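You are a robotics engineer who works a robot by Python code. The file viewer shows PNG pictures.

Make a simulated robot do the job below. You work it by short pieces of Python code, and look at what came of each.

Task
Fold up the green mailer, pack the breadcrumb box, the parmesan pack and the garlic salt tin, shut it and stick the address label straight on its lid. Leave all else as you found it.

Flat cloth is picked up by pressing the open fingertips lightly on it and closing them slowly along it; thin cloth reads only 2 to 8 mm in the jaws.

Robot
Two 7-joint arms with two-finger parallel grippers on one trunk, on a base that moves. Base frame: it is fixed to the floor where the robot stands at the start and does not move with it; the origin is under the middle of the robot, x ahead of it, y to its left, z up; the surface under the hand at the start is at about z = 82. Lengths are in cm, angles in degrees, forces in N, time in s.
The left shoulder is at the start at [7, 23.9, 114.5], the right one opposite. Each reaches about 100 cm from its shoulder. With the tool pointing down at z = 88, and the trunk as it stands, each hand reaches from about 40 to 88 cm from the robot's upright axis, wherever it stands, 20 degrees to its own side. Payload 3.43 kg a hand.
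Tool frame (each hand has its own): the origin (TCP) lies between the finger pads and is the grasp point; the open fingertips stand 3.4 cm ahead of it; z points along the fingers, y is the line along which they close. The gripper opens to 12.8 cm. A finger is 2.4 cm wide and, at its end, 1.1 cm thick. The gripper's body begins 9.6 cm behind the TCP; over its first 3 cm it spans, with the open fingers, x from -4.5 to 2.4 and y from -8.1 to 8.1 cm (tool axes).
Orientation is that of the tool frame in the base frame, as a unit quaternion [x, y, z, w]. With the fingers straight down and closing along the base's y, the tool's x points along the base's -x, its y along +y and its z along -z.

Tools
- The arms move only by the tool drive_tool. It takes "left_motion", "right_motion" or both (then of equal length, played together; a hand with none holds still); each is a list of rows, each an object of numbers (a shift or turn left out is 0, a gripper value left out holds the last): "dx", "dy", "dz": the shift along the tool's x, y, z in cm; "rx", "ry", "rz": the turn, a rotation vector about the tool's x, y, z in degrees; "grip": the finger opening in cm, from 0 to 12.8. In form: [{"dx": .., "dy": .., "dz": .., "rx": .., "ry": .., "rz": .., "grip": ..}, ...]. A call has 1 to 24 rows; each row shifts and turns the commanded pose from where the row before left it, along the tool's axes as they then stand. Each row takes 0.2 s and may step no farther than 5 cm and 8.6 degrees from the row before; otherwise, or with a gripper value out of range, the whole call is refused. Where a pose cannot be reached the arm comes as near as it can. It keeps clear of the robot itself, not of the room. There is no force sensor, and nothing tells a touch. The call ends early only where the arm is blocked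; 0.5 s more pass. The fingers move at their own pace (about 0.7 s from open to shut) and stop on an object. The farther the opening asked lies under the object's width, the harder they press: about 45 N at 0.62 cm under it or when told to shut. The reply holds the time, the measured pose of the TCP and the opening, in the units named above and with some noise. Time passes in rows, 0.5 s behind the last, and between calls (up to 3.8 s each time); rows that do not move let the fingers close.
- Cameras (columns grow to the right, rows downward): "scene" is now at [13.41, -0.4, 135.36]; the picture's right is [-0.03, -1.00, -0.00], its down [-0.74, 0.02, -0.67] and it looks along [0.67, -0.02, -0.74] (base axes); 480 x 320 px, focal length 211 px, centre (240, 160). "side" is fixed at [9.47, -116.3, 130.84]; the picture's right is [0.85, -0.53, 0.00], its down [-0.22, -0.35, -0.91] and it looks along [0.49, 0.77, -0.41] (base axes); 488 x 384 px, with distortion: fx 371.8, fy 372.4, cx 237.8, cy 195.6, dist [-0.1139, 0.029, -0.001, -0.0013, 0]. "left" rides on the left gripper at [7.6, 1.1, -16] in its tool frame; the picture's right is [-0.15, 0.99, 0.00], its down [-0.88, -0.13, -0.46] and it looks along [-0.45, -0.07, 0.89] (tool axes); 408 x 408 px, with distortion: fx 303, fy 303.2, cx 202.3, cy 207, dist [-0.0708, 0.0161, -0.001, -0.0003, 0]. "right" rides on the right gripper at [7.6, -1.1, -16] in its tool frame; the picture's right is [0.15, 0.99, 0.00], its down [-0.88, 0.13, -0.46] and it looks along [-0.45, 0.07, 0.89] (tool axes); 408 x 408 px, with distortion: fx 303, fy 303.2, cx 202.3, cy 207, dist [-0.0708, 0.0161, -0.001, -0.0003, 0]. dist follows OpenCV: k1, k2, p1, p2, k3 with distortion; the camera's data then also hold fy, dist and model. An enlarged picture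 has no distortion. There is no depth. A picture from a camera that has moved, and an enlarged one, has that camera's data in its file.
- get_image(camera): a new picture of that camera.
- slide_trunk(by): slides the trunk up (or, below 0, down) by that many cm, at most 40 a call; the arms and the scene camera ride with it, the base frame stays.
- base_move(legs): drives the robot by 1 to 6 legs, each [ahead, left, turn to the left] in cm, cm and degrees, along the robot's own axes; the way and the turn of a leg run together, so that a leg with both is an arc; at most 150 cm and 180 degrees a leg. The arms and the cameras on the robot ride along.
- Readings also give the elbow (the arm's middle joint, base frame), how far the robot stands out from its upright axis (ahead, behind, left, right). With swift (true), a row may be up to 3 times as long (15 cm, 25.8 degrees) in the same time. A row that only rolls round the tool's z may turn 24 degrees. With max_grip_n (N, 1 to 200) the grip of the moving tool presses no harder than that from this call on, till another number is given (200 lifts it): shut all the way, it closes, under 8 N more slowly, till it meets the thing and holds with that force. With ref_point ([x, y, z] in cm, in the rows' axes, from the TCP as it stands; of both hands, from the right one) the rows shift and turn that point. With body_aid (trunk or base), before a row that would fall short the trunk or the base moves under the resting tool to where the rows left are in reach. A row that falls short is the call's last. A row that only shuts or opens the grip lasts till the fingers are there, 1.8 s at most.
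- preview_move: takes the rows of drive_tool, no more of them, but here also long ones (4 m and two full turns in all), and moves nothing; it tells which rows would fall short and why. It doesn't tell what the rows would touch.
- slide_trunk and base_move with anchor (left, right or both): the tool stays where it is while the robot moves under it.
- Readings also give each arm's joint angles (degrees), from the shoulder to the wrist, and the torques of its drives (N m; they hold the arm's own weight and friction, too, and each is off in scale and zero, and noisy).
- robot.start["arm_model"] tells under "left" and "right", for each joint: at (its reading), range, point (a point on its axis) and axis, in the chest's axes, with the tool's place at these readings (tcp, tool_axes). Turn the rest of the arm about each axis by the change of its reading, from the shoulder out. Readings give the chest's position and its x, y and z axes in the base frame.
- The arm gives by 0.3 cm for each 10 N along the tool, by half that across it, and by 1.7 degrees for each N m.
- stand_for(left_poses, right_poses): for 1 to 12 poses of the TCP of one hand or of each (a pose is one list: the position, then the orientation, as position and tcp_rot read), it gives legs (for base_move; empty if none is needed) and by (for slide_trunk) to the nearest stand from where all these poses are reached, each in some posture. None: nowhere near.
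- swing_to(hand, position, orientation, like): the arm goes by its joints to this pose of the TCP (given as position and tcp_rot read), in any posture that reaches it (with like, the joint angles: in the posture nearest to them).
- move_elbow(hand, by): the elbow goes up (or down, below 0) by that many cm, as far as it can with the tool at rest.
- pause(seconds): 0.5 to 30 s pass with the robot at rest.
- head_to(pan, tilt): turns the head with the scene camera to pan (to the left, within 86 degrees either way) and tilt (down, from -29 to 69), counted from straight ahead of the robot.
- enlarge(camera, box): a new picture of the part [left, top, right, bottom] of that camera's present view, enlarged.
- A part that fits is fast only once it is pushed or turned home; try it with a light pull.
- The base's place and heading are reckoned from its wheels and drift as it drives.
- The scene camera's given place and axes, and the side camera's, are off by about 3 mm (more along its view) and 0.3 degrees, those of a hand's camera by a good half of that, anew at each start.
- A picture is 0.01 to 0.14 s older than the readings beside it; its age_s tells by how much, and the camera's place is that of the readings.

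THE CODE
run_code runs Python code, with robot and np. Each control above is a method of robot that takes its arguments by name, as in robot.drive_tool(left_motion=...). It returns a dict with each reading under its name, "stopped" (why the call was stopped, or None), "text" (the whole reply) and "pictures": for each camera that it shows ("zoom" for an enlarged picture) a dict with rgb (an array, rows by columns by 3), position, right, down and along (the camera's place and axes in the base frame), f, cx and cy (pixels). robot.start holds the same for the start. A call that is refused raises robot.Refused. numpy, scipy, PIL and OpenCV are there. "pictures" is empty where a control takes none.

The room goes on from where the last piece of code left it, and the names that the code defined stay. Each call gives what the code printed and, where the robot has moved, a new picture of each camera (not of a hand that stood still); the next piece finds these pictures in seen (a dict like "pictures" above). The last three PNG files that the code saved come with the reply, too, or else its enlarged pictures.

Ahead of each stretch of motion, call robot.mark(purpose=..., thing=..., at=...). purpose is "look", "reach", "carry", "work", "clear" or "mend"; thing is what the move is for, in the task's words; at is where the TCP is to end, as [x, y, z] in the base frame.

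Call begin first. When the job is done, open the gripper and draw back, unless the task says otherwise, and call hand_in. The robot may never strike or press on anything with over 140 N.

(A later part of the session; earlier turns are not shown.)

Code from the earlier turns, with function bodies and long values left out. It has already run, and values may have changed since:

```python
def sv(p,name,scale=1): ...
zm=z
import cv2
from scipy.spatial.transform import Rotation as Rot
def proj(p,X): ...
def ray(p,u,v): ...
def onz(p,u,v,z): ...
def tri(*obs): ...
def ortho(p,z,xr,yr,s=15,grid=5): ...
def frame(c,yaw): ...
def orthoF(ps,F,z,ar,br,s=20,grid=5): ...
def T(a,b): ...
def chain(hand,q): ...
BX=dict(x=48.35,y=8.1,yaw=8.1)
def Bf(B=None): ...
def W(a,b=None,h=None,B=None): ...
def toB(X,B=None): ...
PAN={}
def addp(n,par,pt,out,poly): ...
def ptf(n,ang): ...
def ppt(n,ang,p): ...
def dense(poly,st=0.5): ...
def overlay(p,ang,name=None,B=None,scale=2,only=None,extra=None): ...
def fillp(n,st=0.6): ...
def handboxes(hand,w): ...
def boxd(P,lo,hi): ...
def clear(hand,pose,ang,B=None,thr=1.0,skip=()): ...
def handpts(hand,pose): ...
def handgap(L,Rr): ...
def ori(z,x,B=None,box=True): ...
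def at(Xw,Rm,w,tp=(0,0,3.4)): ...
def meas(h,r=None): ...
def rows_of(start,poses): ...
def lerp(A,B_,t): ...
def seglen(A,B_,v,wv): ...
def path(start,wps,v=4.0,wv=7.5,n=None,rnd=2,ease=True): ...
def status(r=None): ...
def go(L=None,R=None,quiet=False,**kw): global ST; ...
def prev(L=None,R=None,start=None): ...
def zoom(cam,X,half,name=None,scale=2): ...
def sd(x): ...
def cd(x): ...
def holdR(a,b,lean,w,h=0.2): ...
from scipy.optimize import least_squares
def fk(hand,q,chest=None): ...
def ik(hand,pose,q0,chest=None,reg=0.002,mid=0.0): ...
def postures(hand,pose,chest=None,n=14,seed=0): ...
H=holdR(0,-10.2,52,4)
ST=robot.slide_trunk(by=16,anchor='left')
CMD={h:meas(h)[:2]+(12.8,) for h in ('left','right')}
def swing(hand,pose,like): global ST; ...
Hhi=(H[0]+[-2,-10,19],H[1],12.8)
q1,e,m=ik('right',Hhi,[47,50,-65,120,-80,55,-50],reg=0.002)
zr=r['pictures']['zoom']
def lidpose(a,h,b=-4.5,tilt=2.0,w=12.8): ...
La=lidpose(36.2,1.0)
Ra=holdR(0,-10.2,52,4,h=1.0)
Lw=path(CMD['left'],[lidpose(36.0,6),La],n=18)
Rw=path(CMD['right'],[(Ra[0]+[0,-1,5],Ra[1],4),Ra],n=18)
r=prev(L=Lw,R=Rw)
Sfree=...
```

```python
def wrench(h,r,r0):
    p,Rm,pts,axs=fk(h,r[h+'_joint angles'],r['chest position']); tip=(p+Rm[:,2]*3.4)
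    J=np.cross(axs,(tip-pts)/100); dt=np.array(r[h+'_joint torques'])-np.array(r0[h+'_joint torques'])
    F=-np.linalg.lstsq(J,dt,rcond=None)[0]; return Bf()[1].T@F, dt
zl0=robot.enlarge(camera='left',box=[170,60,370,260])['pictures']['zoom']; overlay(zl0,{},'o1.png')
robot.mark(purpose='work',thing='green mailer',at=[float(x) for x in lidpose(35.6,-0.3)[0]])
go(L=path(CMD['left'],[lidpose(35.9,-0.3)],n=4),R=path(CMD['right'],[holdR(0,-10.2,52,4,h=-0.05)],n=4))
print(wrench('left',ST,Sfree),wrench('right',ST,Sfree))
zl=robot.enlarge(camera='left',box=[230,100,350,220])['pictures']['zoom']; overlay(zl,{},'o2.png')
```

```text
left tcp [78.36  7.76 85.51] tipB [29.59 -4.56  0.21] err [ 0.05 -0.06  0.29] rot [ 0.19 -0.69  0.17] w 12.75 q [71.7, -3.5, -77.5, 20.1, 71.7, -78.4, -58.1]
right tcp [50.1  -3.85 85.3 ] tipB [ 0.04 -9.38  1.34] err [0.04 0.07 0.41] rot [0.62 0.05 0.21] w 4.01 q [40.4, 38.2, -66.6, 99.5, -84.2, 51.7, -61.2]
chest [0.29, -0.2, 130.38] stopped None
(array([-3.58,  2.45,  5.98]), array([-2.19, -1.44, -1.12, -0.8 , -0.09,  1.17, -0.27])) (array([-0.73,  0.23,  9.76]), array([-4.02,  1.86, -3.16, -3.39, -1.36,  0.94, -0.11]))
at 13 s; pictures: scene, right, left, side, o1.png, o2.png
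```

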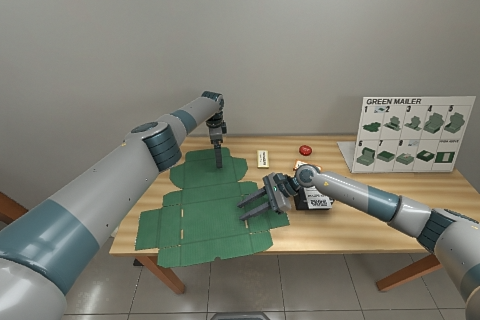

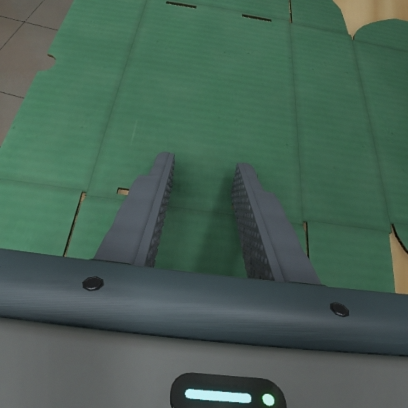

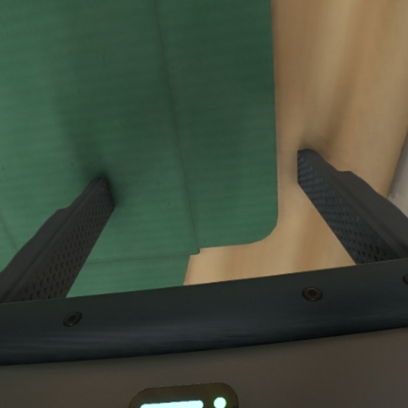

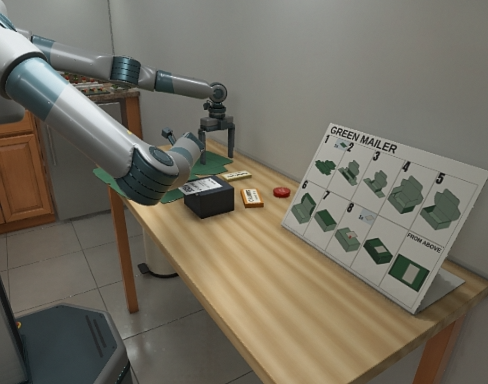

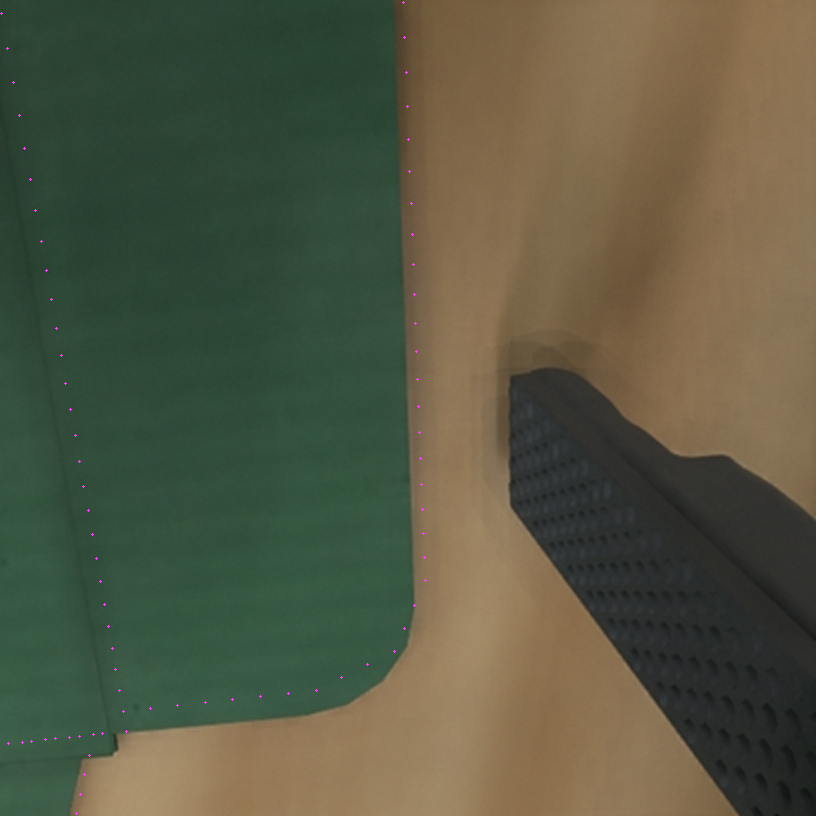

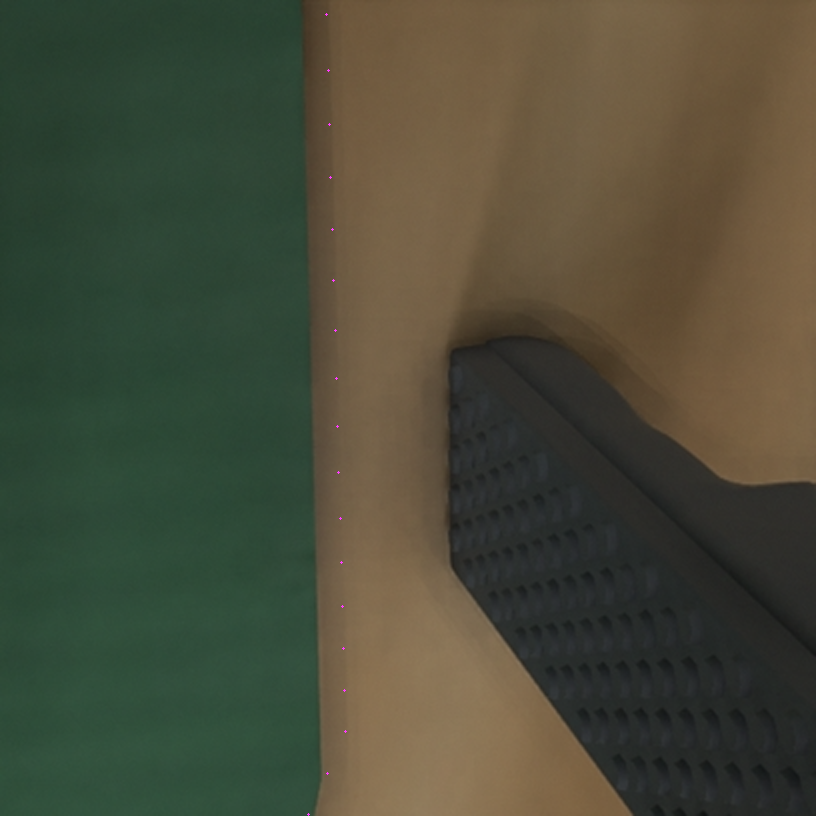

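```python
ZT=82.0
print('pad',toB(onz(zl,450/2,352/2,82.05)),toB(onz(zl,452/2,567/2,82.05)))
print('edge',toB(onz(zl,311/2,352/2,82.2)),toB(onz(zl,316/2,567/2,82.2)),toB(onz(zl,303/2,10/2,82.2)))
m=meas('left'); print(toB(m[0]+m[1]@[1.2,6.375,3.4]),toB(m[0]+m[1]@[-1.2,6.375,3.4]),toB(m[0]+m[1]@[0,-6.375,3.4]))
c=CMD['left']; print('cmd',toB(c[0]+c[1]@[0,6.4,3.4]))
```

```text
pad [36.16 -3.63  0.05] [36.18 -5.97  0.05]
edge [34.77 -3.4   0.2 ] [34.75 -5.71  0.2 ] [34.8  -0.15  0.2 ]
[35.96 -3.34 -0.03] [35.96 -5.74 -0.03] [23.21 -4.58  0.25]
cmd [35.9 -4.5 -0.4]
at 13 s; pictures: none, as the robot has not moved
```

```python
def lidarc(h,eps,tilt=3.0,w=12.8): return lidpose(7.3+np.sqrt((27.25-eps)**2-max(h,0)**2),h,tilt=tilt,w=w)
Lw=[lidpose(35.4,-0.33,tilt=3),lidpose(34.8,-0.33,tilt=3),lidpose(34.4,-0.33,tilt=3),lidpose(34.2,-0.33,tilt=3),lidpose(34.2,-0.3,tilt=3)]
Lw+=[lidarc(h,e) for h,e in ((-0.05,0.38),(0.3,0.42),(0.8,0.47),(1.5,0.52),(2.5,0.58),(3.7,0.63),(5,0.68),(6,0.7))]
robot.mark(purpose='work',thing='green mailer',at=[float(x) for x in Lw[-1][0]])
go(L=Lw); print(wrench('left',ST,Sfree),wrench('right',ST,Sfree))
z=zoom('side',W(22,0,3),60,'o1.png')
```

```text
left tcp [75.33  7.36 92.06] tipB [26.44 -4.54  6.66] err [-0.34 -0.08  0.33] rot [-0.03 -0.16 -0.31] w 12.78 q [74.2, 8.1, -79.9, 48.8, 75.2, -87.2, -42.3]
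right tcp [50.09 -3.74 85.31] tipB [ 0.05 -9.26  1.25] err [0.03 0.18 0.42] rot [0.76 0.06 0.2 ] w 4.01 q [40.3, 38.2, -66.5, 99.5, -84.1, 51.6, -61.5]
chest [0.61, -0.12, 130.45] stopped None
(array([-0.68,  0.19, -1.08]), array([ 0.48,  0.35,  2.05, -0.39,  0.2 ,  0.12, -0.1 ])) (array([0.11, 0.9 , 9.97]), array([-4.35,  2.39, -3.76, -3.26, -1.58,  0.91,  0.01]))
at 17 s; pictures: scene, left, side, o1.png
```

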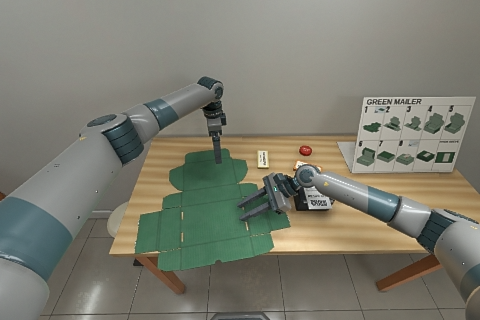

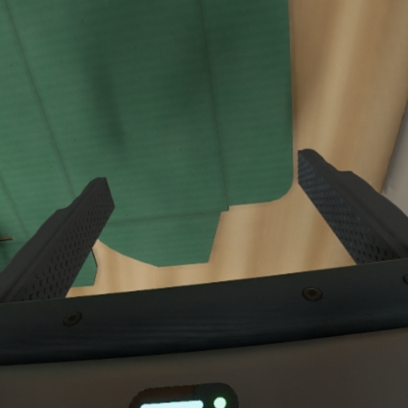

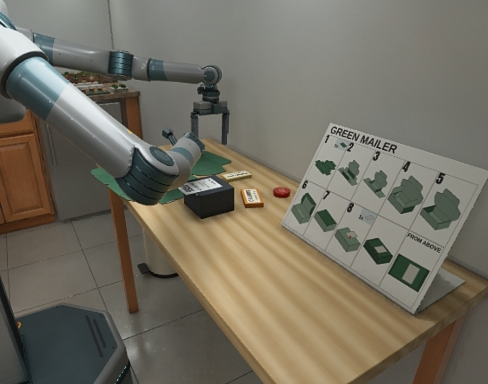

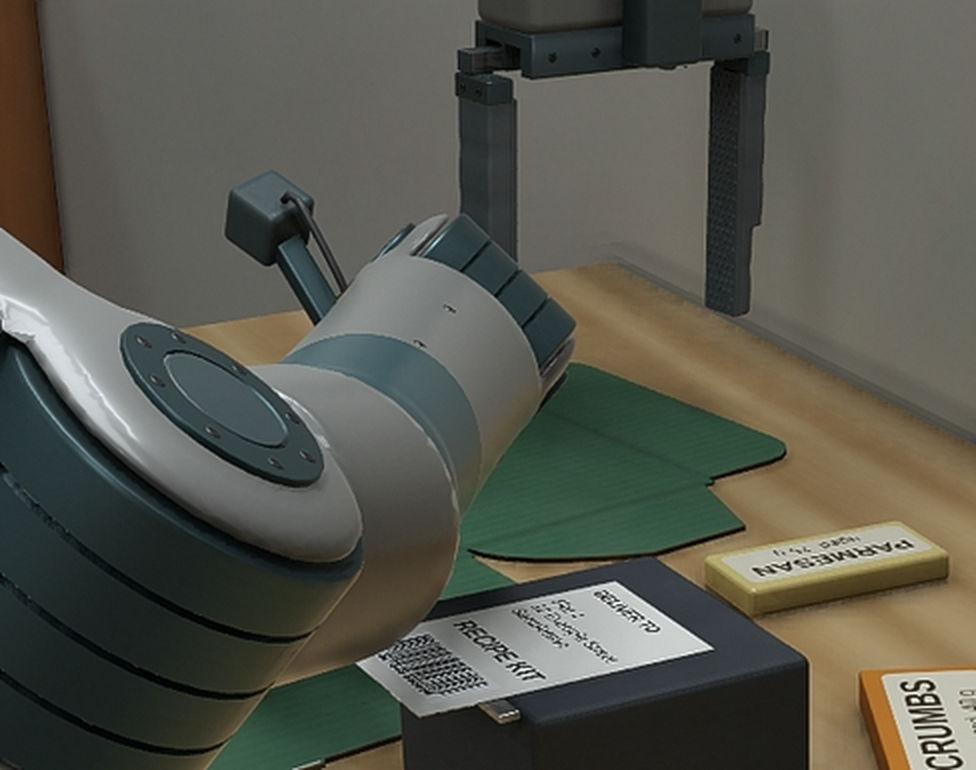

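```python
def pic(cam): return robot.get_image(camera=cam)['pictures'][cam]
z1=robot.enlarge(camera='scene',box=[125,145,305,275])['pictures']['zoom']
overlay(z1,{},'o1.png'); overlay(pic('right'),{},'o2.png'); overlay(pic('left'),{},'o3.png');
```

```text
at 17 s; pictures: o1.png, o2.png, o3.png
```

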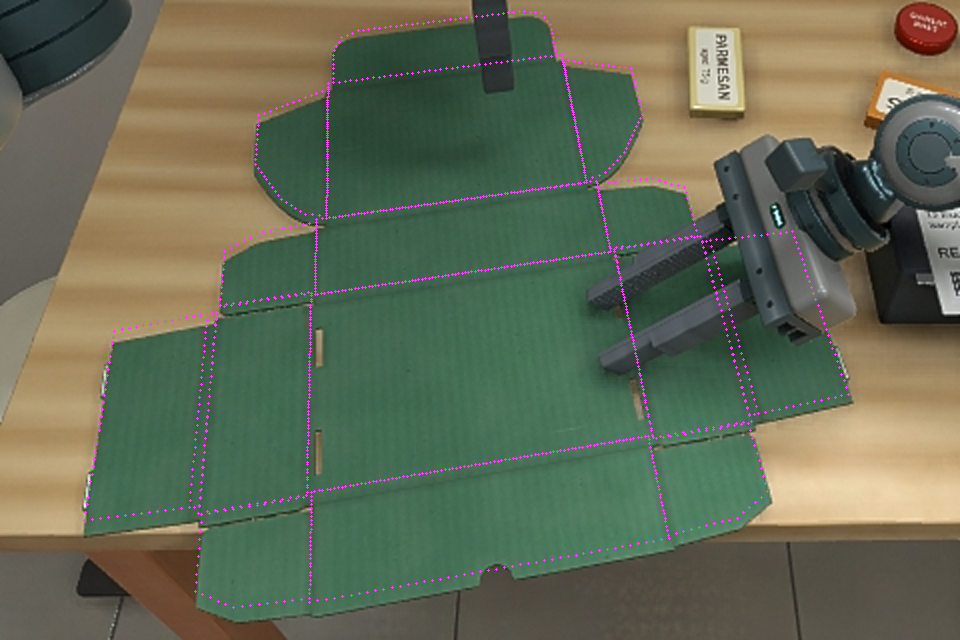

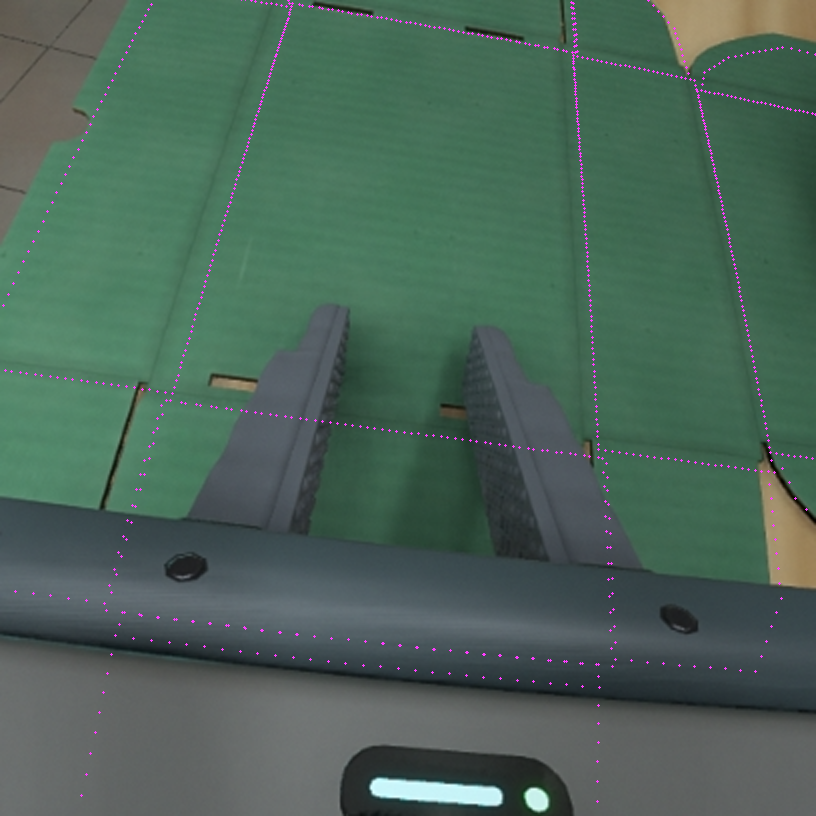

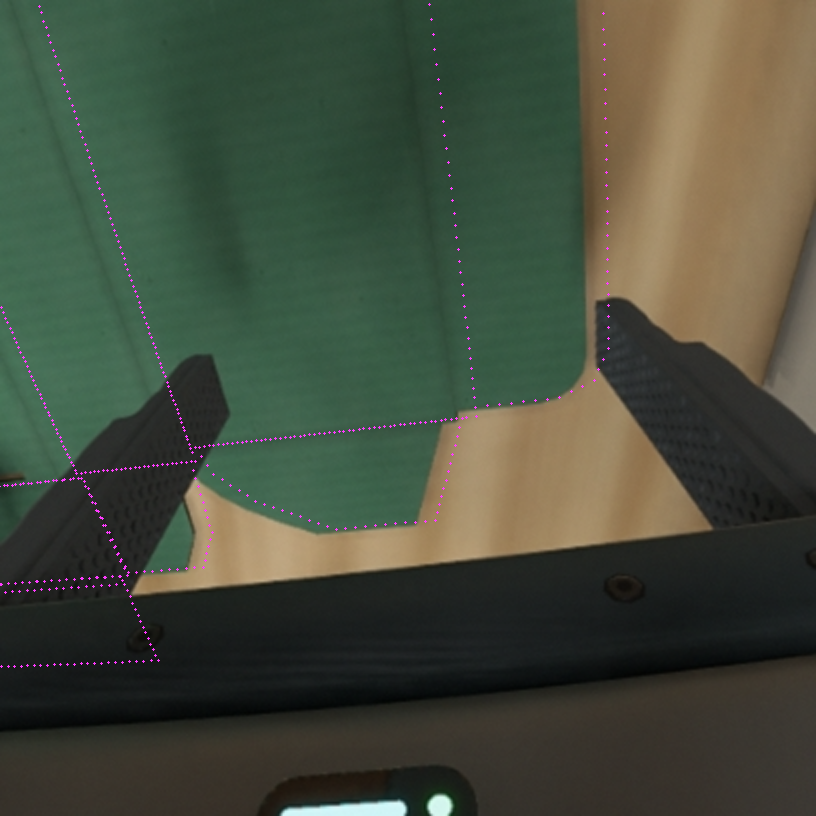

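```python
def greenmask(rgb):
    r,g,b=[rgb[...,i].astype(float) for i in range(3)]
    return ((g>r*1.12)&(g>b*1.02)&(g>25))
def edgefit(p,B0,ang={},names=None,iters=3):
    # fit x,y,yaw of the flat outline to the green mask's border
    from scipy import ndimage as ndi
    m=greenmask(cv2.GaussianBlur(p['rgb'].astype('uint8'),(3,3),0)); m=ndi.binary_opening(m,iterations=1)
    sdm=ndi.distance_transform_edt(~m)-ndi.distance_transform_edt(m); sdm=sdm-0.5*np.sign(sdm)
    pts=[]
    for n,segs in (names or {'iL':[0,1,2],'iR':[0,1],'F':[1],'eFL':[1,2,3],'eFR':[1,2,3],'eKL':[1,2,3],'wL':[3,4],'wR':[3,4],'tuck':[0,3,6]}).items():
        po=PAN[n]['poly']
        for i in segs:
            a,b=po[i],po[(i+1)%len(po)]; pts.append(ppt(n,ang,a+(b-a)*np.linspace(.15,.85,8)[:,None]))
    pts=np.vstack(pts)
    def f(x):
        uv=proj(p,W(pts,B=dict(x=x[0],y=x[1],yaw=x[2]))); return ndi.map_coordinates(sdm,[uv[:,1]-.5,uv[:,0]-.5],order=1,mode='nearest')
    s=least_squares(f,[B0['x'],B0['y'],B0['yaw']],loss='cauchy',f_scale=1.0,diff_step=None,x_scale=[1,1,2])
    return dict(x=float(s.x[0]),y=float(s.x[1]),yaw=float(s.x[2])),float(np.median(np.abs(s.fun)))
print('start',edgefit(zm,BX)); print('now',edgefit(z1,BX))
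zl=robot.enlarge(camera='left',box=[230,100,350,220])['pictures']['zoom']
m=greenmask(zl['rgb'])
for v in (10,100,170,250):
    u=np.where(m[v])[0].max()+1; print(toB(onz(zl,u,v+.5,82.2)))
zz=zoom('side',W(30,-8,0),18,'o1.png')
```

```text
start ({'x': 48.29860570287305, 'y': 8.116978357533766, 'yaw': 8.106748113290731}, 0.33971712475949545)
now ({'x': 47.51550796711773, 'y': 7.938595850789374, 'yaw': 8.479861116696744}, 0.34138327775117716)
[34.08 -1.3   0.2 ]
[34.07 -3.48  0.2 ]
[34.07 -5.3   0.2 ]
[36.3  -7.83  0.2 ]
at 17 s; pictures: o1.png
```

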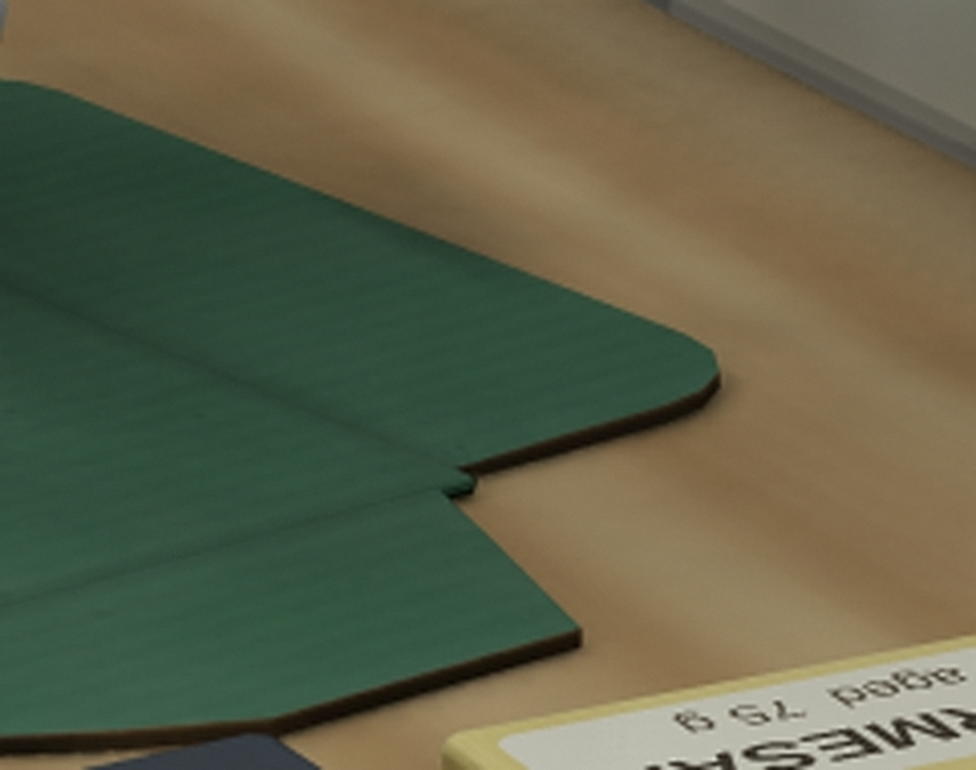

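```python
CMD['left']=(CMD['left'][0]+[-0.2,-0.07,0.2],CMD['left'][1],12.8)
Lw=[lidpose(34.0,4.8,tilt=2.7),lidpose(34.8,2.5,tilt=2.5),lidpose(34.9,0.7,tilt=2.5),lidpose(34.7,-0.2,tilt=2.5),lidpose(34.4,-0.25,tilt=2.5),lidpose(34.05,-0.25,tilt=2.5),lidpose(33.7,-0.2,tilt=2.5)]
for ph,e in ((4,.32),(12,.45),(22,.58),(34,.7),(46,.82),(57,.92),(65,1.0)):
    Lw.append(lidpose(27.67+6.2*cd(ph)-e,6.2*sd(ph)-0.1,tilt=2.5))
robot.mark(purpose='mend',thing='green mailer',at=[float(x) for x in Lw[-1][0]])
go(L=Lw); print(wrench('left',ST,Sfree),wrench('right',ST,Sfree))
sv(ST['pictures']['left'],'o2.png',1.5) if 'left' in ST['pictures'] else None
z=zoom('side',W(25,0,3),45,'o1.png')
```

```text
left tcp [72.15  7.05 91.11] tipB [23.3  -4.38  5.71] err [ 0.35  0.16 -0.09] rot [ 0.31 -0.61  0.33] w 12.78 q [72.4, 12.5, -80.7, 61.6, 73.6, -87.4, -33.6]
right tcp [50.11 -3.72 85.31] tipB [ 0.08 -9.24  1.26] err [0.05 0.2  0.42] rot [0.87 0.03 0.1 ] w 4.01 q [40.3, 38.3, -66.5, 99.6, -84.0, 51.6, -61.4]
chest [0.42, -0.01, 130.46] stopped None
(array([5.5 , 1.84, 0.91]), array([-4.16, -2.01,  2.6 ,  1.66,  1.13, -0.63, -0.19])) (array([-0.98, -0.71, 11.39]), array([-4.67,  1.58, -3.74, -3.59, -1.68,  0.88,  0.01]))
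at 20 s; pictures: scene, left, side, o1.png
```

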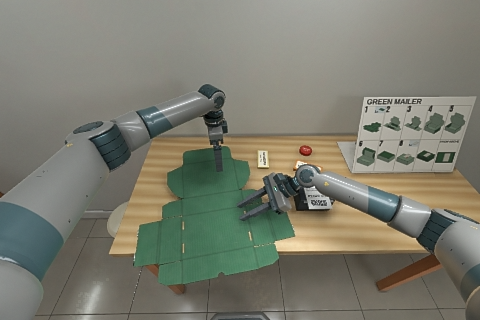

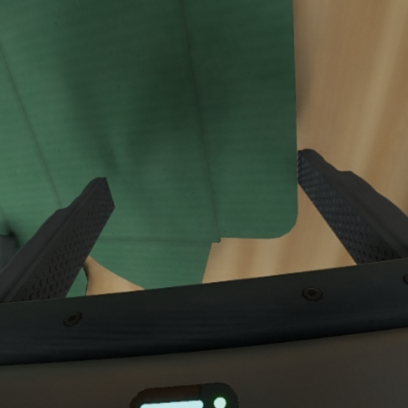

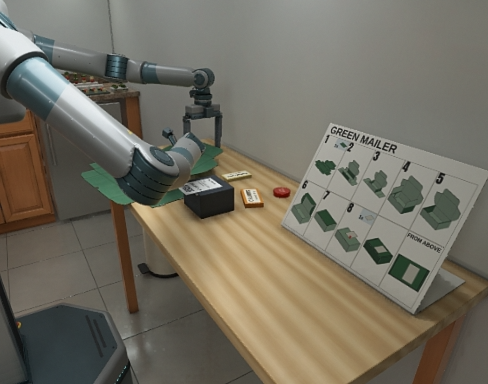

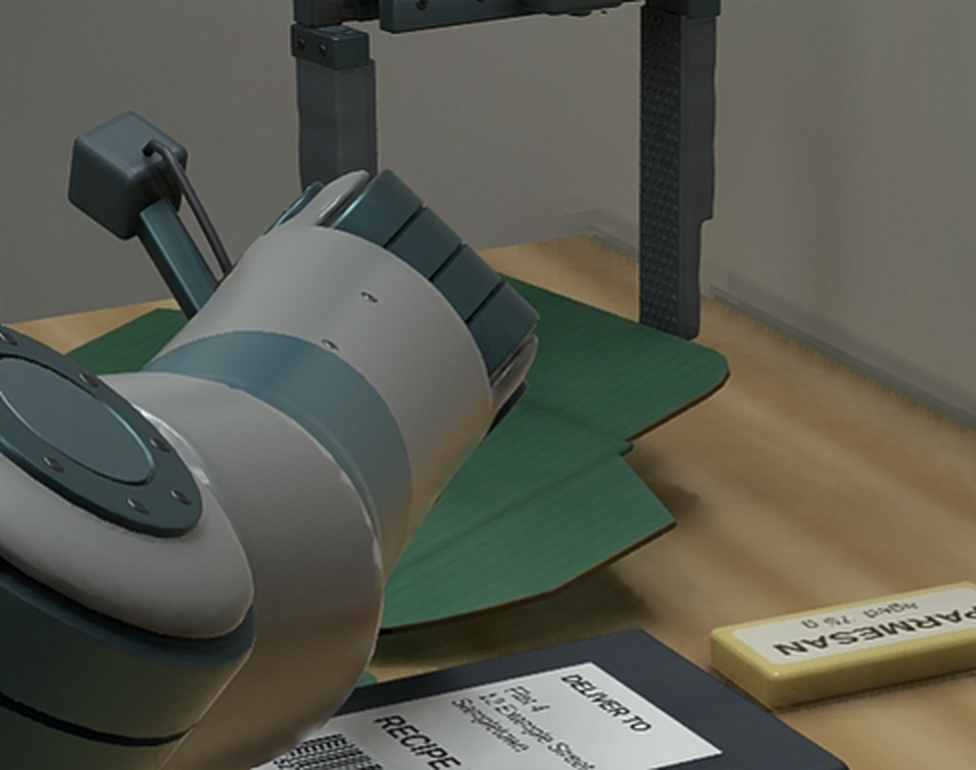

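```python
z1=robot.enlarge(camera='scene',box=[115,140,325,300])['pictures']['zoom']
B1,e=edgefit(z1,dict(x=44.2,y=7.3,yaw=9),names={'iL':[0,1,2],'iR':[0],'F':[1],'eFL':[1,2,3],'eFR':[1,2,3]}); print(B1,e)
ang={'K':6,'lid':8,'tuck':2}
overlay(z1,ang,'o1.png',B=B1); overlay(z,ang,'o2.png',B=B1); overlay(pic('right'),ang,'o3.png',B=B1)
m=meas('left'); print(toB(m[0]+m[1]@[0,6.4,3.4],B1))
```

```text
{'x': 43.88938370003309, 'y': 7.044545141197461, 'yaw': 9.06017464096392} 0.4618216409388083
[34.2 -4.5  5.5]
at 20 s; pictures: o1.png, o2.png, o3.png
```

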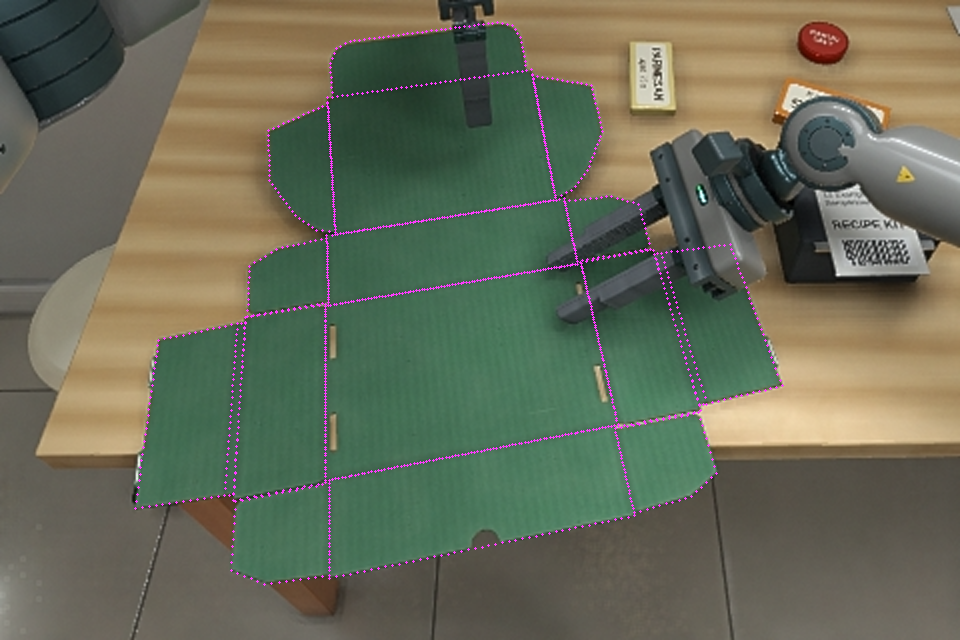

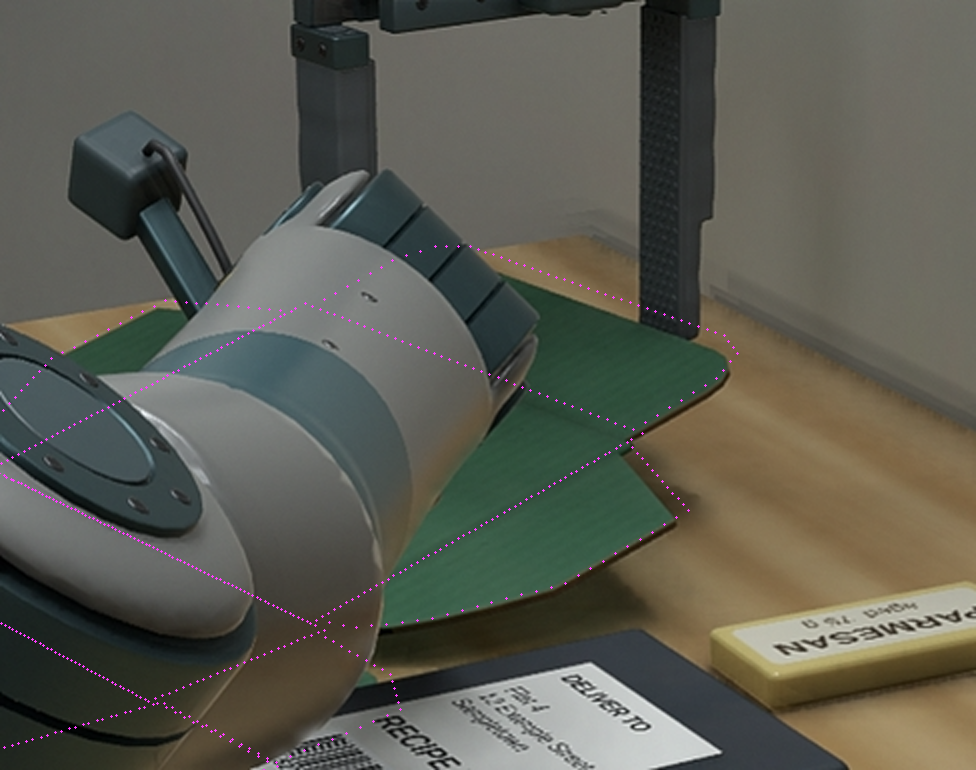

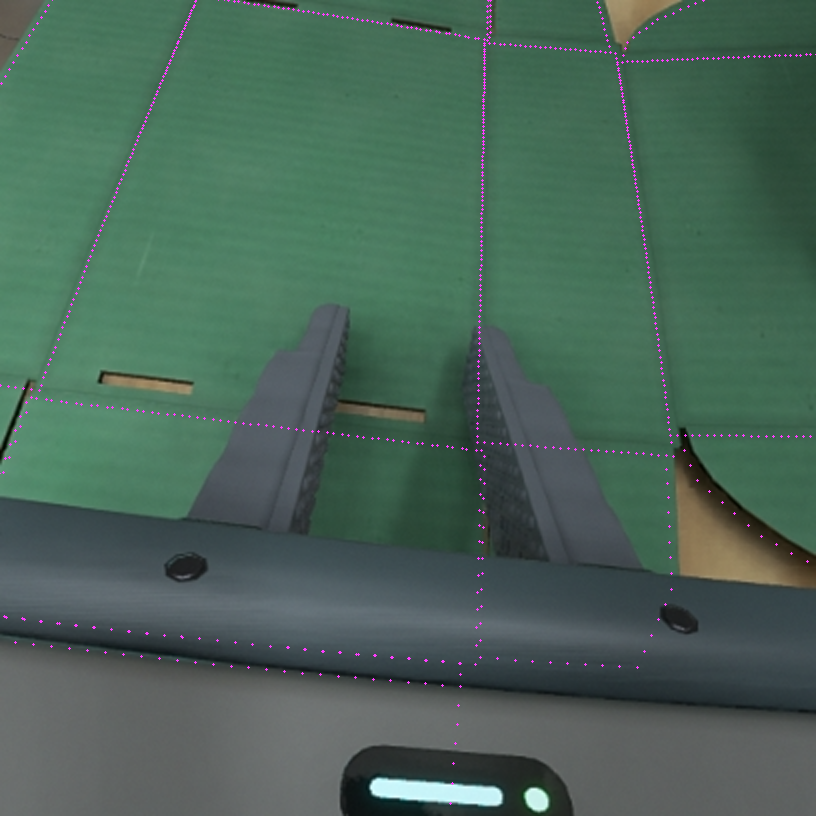

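```python
BX=dict(B1)
m=meas('right'); print('holder far finger', toB(m[0]+m[1]@[-1.2,2.0,3.4]),toB(m[0]+m[1]@[-1.2,3.1,3.4]),toB(m[0]+m[1]@[-1.2,-3.1,3.4]))
c=CMD['left']; t0=toB(c[0]+c[1]@[0,6.4,3.4]); print('left cmd tip',t0,np.hypot(t0[0]-7.45,t0[2]),np.degrees(np.arctan2(t0[2],t0[0]-7.45)))
zr=robot.enlarge(camera='right',box=[190,120,310,240])['pictures']['zoom']
overlay(zr,ang,'o1.png',extra=np.array([m[0]+m[1]@[x,y,3.4] for x in (-1.2,1.2) for y in (2,3.1)]))
zl=robot.enlarge(camera='left',box=[260,130,330,200])['pictures']['zoom']; sv(zl,'o2.png')
r0=np.hypot(t0[0]-7.45,t0[2])
test=[lidpose(7.45+26.5*cd(t),26.5*sd(t),b=t0[1],tilt=2.5) for t in range(20,126,7)]
prev(L=test);
```

```text
holder far finger [ 6.48 -9.65  0.3 ] [ 7.58 -9.67  0.31] [ 1.38 -9.58  0.3 ]
left cmd tip [33.78 -4.65  5.52] 26.90406000556448 11.83771511159658
every row is in reach
at 20 s; pictures: scene, side, o1.png, o2.png
```

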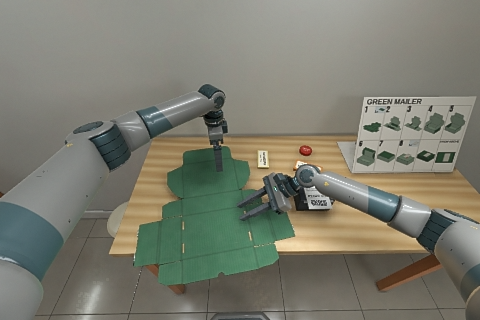

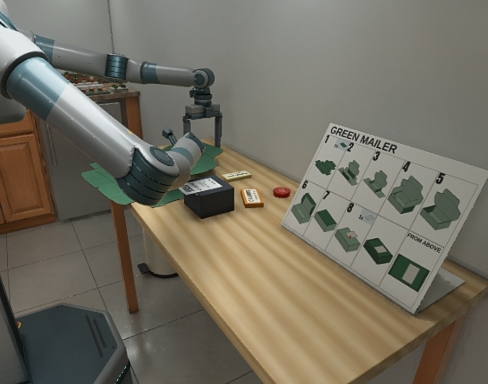

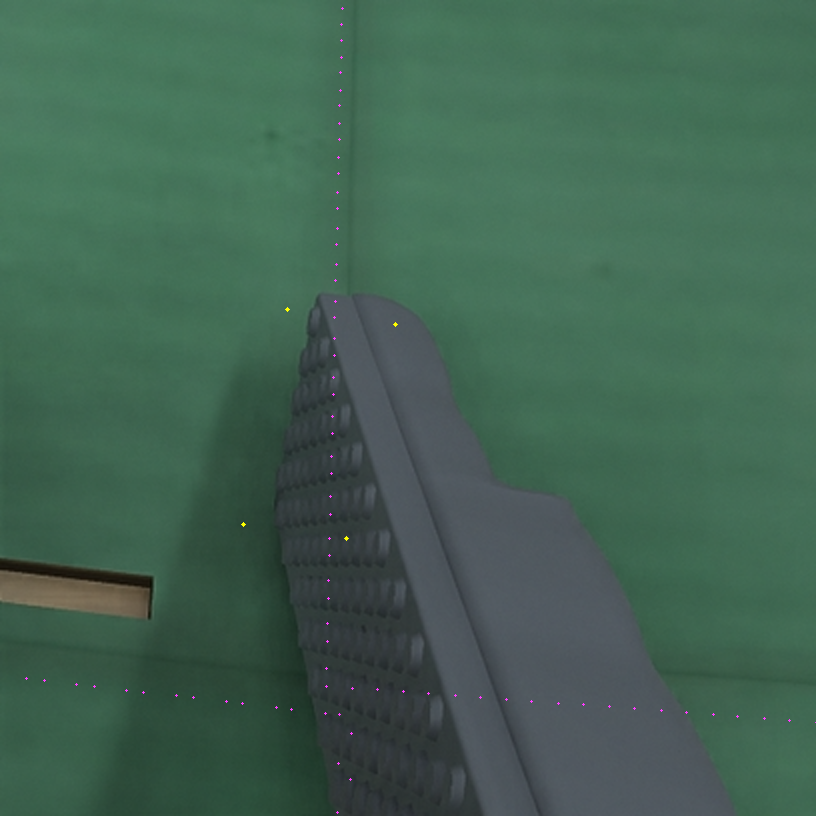

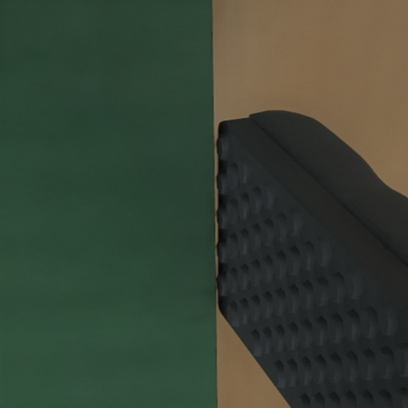

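```python
b0=t0[1]
def lidA(th,s,r=26.9): return lidpose(7.45-s+r*cd(th),r*sd(th),b=b0,tilt=2.5)
ths=[12.3,13.5,15.5,18.5,22.5,27.5,33,39,45,51,57,63,69,73,75]
Lw=[lidA(t,np.interp(t,[11.8,13.5,18,30,55],[0,0.15,0.3,0.5,0.75])) for t in ths]
c=CMD['right']; Rw=[(c[0]+[0,0,-0.08],c[1],0.6)]*len(Lw)
robot.mark(purpose='work',thing='green mailer',at=[float(x) for x in Lw[-1][0]])
go(L=Lw,R=Rw); print(wrench('left',ST,Sfree),wrench('right',ST,Sfree))
z=zoom('side',W(12,0,13),65); overlay(z,{'K':72,'lid':4},'o1.png')
z1=robot.enlarge(camera='scene',box=[115,140,325,300])['pictures']['zoom']; overlay(z1,{'K':72,'lid':4},'o2.png');
```

```text
left tcp [ 51.93   3.67 111.56] tipB [ 7.27 -4.59 26.16] err [-0.02  0.05 -0.1 ] rot [ 0.2  -0.05 -0.14] w 12.78 q [86.7, 21.7, -78.8, 109.9, 92.7, -100.2, 7.3]
right tcp [50.08 -3.77 85.32] tipB [ 4.45 -8.96  1.25] err [0.02 0.15 0.51] rot [0.51 0.01 0.1 ] w 0.58 q [40.2, 38.1, -66.7, 99.0, -84.3, 51.6, -61.6]
chest [0.37, 0.0, 130.91] stopped None
(array([-3.09,  4.04,  6.55]), array([-6.03,  0.5 ,  3.71, -2.57,  0.11, -0.15, -0.08])) (array([ 0.06,  1.16, 10.08]), array([-4.43,  2.59, -3.68, -3.47, -1.43,  0.85,  0.06]))
at 24 s; pictures: scene, right, left, side, o1.png, o2.png
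```

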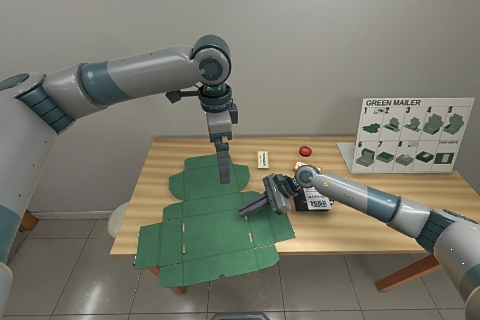

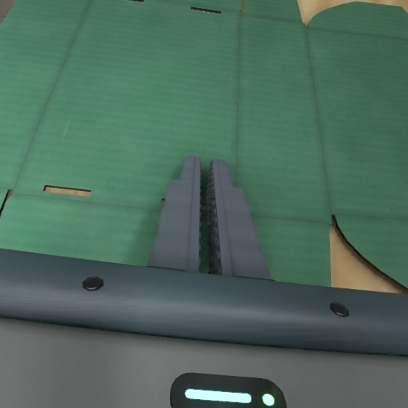

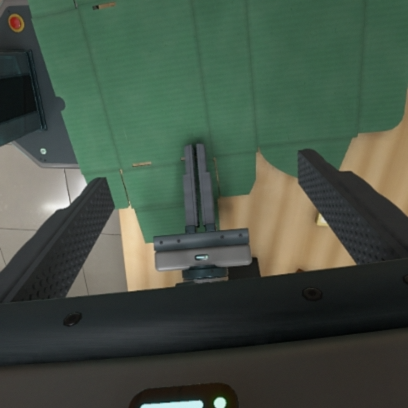

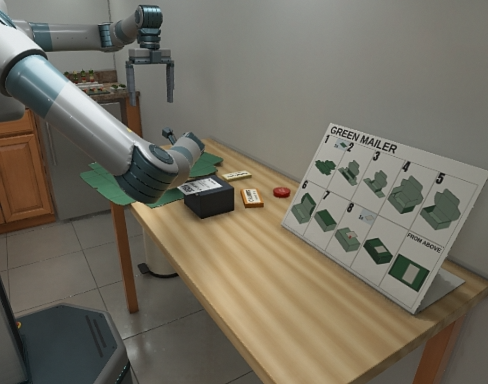

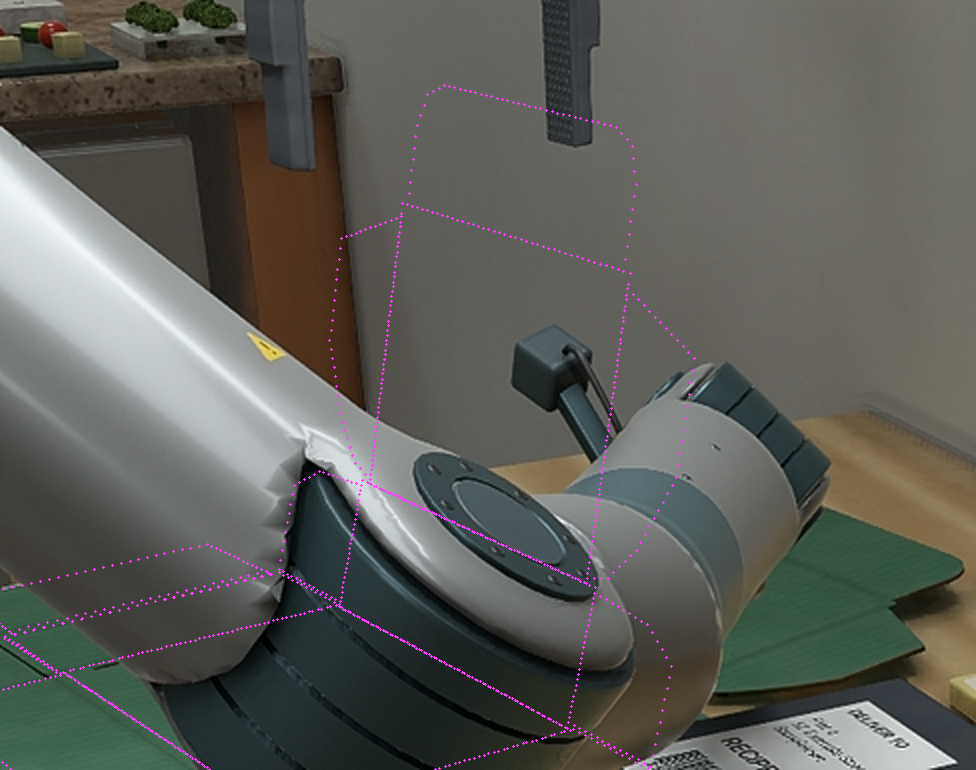

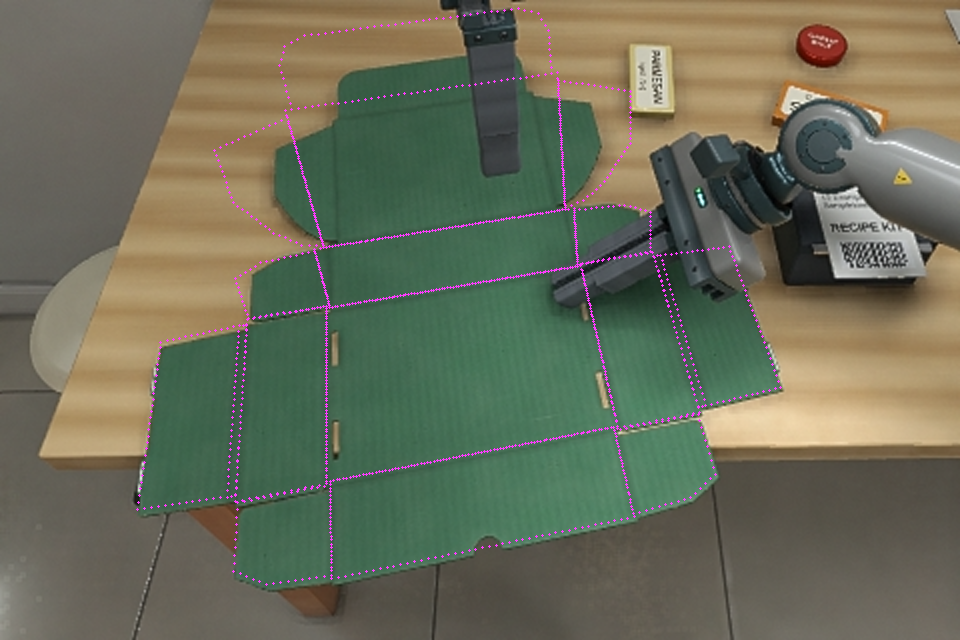

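```python
B1,e=edgefit(z1,BX,names={'iL':[0,1,2],'iR':[0],'F':[1],'eFL':[1,2,3],'eFR':[1,2,3]}); print(B1,e); BX=dict(B1)
zs2=zoom('side',W(24,-8,1),26); zc=zoom('scene',W(24,0,1),55)
ang={'K':1,'lid':3,'tuck':0}
overlay(zs2,ang,'o1.png'); overlay(zc,ang,'o2.png'); overlay(pic('left'),ang,'o3.png');
```

```text
{'x': 43.46685997037243, 'y': 6.902136074132123, 'yaw': 9.311938735343457} 0.34237366927564494
at 24 s; pictures: o1.png, o2.png, o3.png
```

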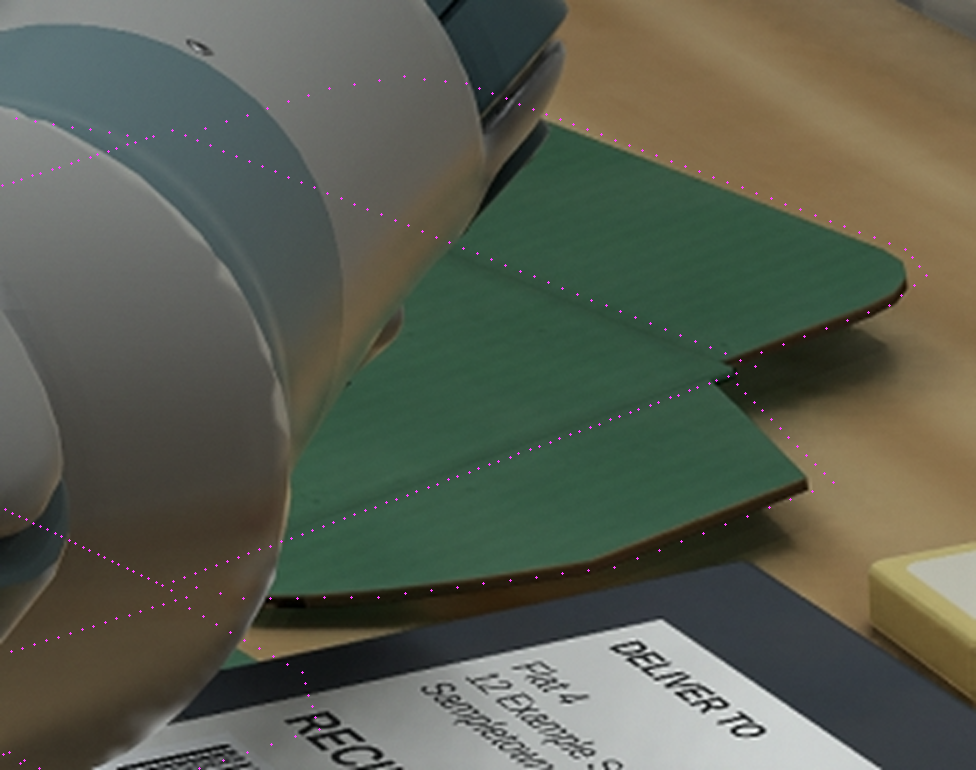

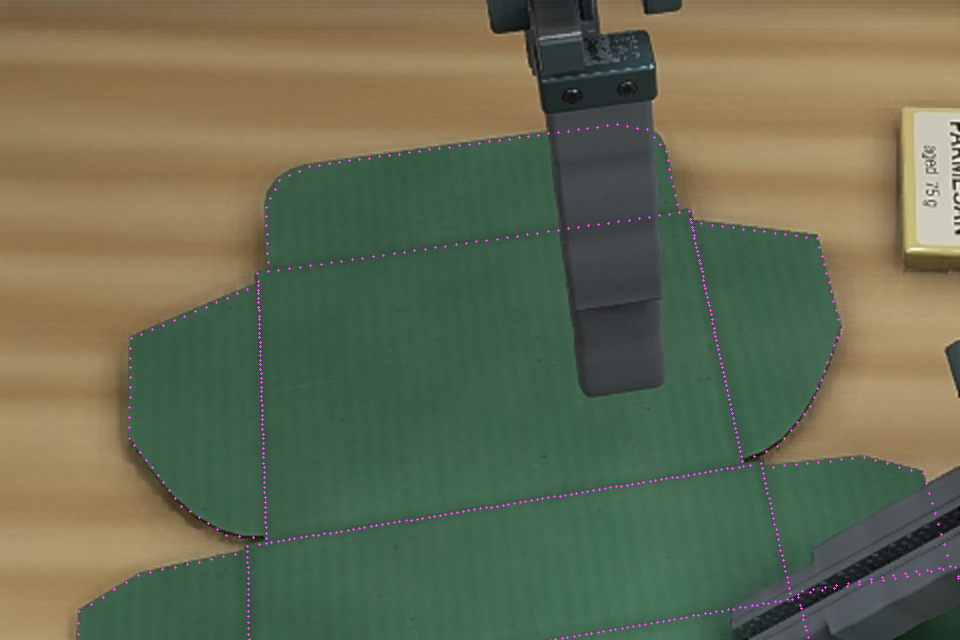

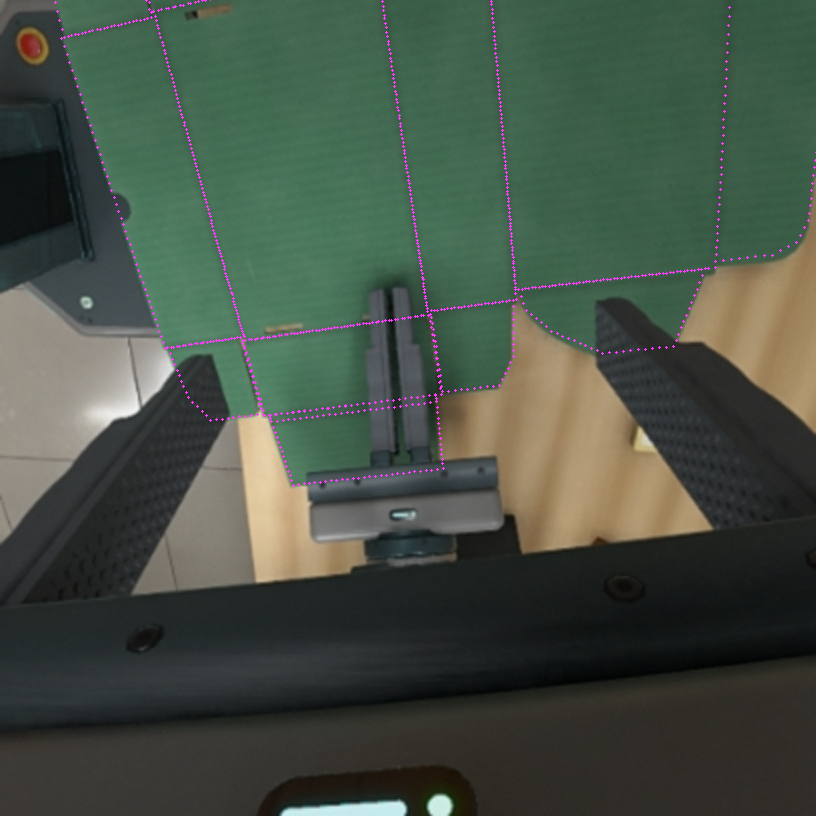

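```python
def padpose(a,h,s,b=-5.0,tilt=10,w=12.8):
    Rm=ori([-sd(tilt),0,-cd(tilt)],[0,1,0]); sg=np.sign((Bf()[1].T@Rm[:,1])[0])
    return at(W(a,b,h),Rm,w,(0,sg*w/2,3.4-s))
Lw=path(CMD['left'],[padpose(30,17,0),padpose(36.3,8,0),padpose(35.9,0.45,0)],v=4.2)
n=len(Lw); c=CMD['right']
Hn=holdR(-0.3,-10.2,52,3.5,h=-0.3); up=np.array([0,0,1.5])
Rw=path(c,[(c[0]+up,c[1],0.6),(Hn[0]+up+[0,0,0.2],Hn[1],3.5),Hn],n=n,rnd=1)
print([round(float(p[0][2]),2) for p in Rw],[round(float(p[0][0]),2) for p in Rw])
r=prev(L=Lw,R=Rw)
if 'every row' in r['text']:
    robot.mark(purpose='mend',thing='green mailer',at=[float(x) for x in Lw[-1][0]])
    go(L=Lw,R=Rw); print(wrench('right',ST,Sfree))
    zl=robot.enlarge(camera='left',box=[230,100,350,220])['pictures']['zoom']; overlay(zl,ang,'o2.png')
    zs2=zoom('side',W(30,-6,1),22); overlay(zs2,ang,'o1.png')
```

```text
[85.23, 85.98, 86.24, 86.35, 86.38, 86.4, 86.26, 86.0, 85.16, 84.74] [50.06, 49.93, 49.15, 48.35, 47.53, 46.71, 45.91, 45.14, 45.14, 45.14]
every row is in reach
left tcp [74.22  6.78 87.1 ] tipB [29.74 -5.1   1.75] err [ 0.15 -0.07  0.19] rot [-0.01 -0.07 -0.19] w 12.78 q [72.4, 0.6, -83.8, 30.2, 82.2, -85.4, -51.6]
right tcp [45.27 -4.99 85.28] tipB [-0.15 -9.32  1.22] err [0.13 0.14 0.54] rot [0.65 0.11 0.01] w 3.48 q [36.9, 42.3, -67.4, 106.5, -86.8, 49.4, -59.6]
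chest [0.37, -0.05, 130.96] stopped None
(array([ 2.32,  1.97, 16.37]), array([-8.63,  4.27, -5.45, -5.1 , -2.19,  1.46, -0.02]))
at 26 s; pictures: scene, right, left, side, o2.png, o1.png
```

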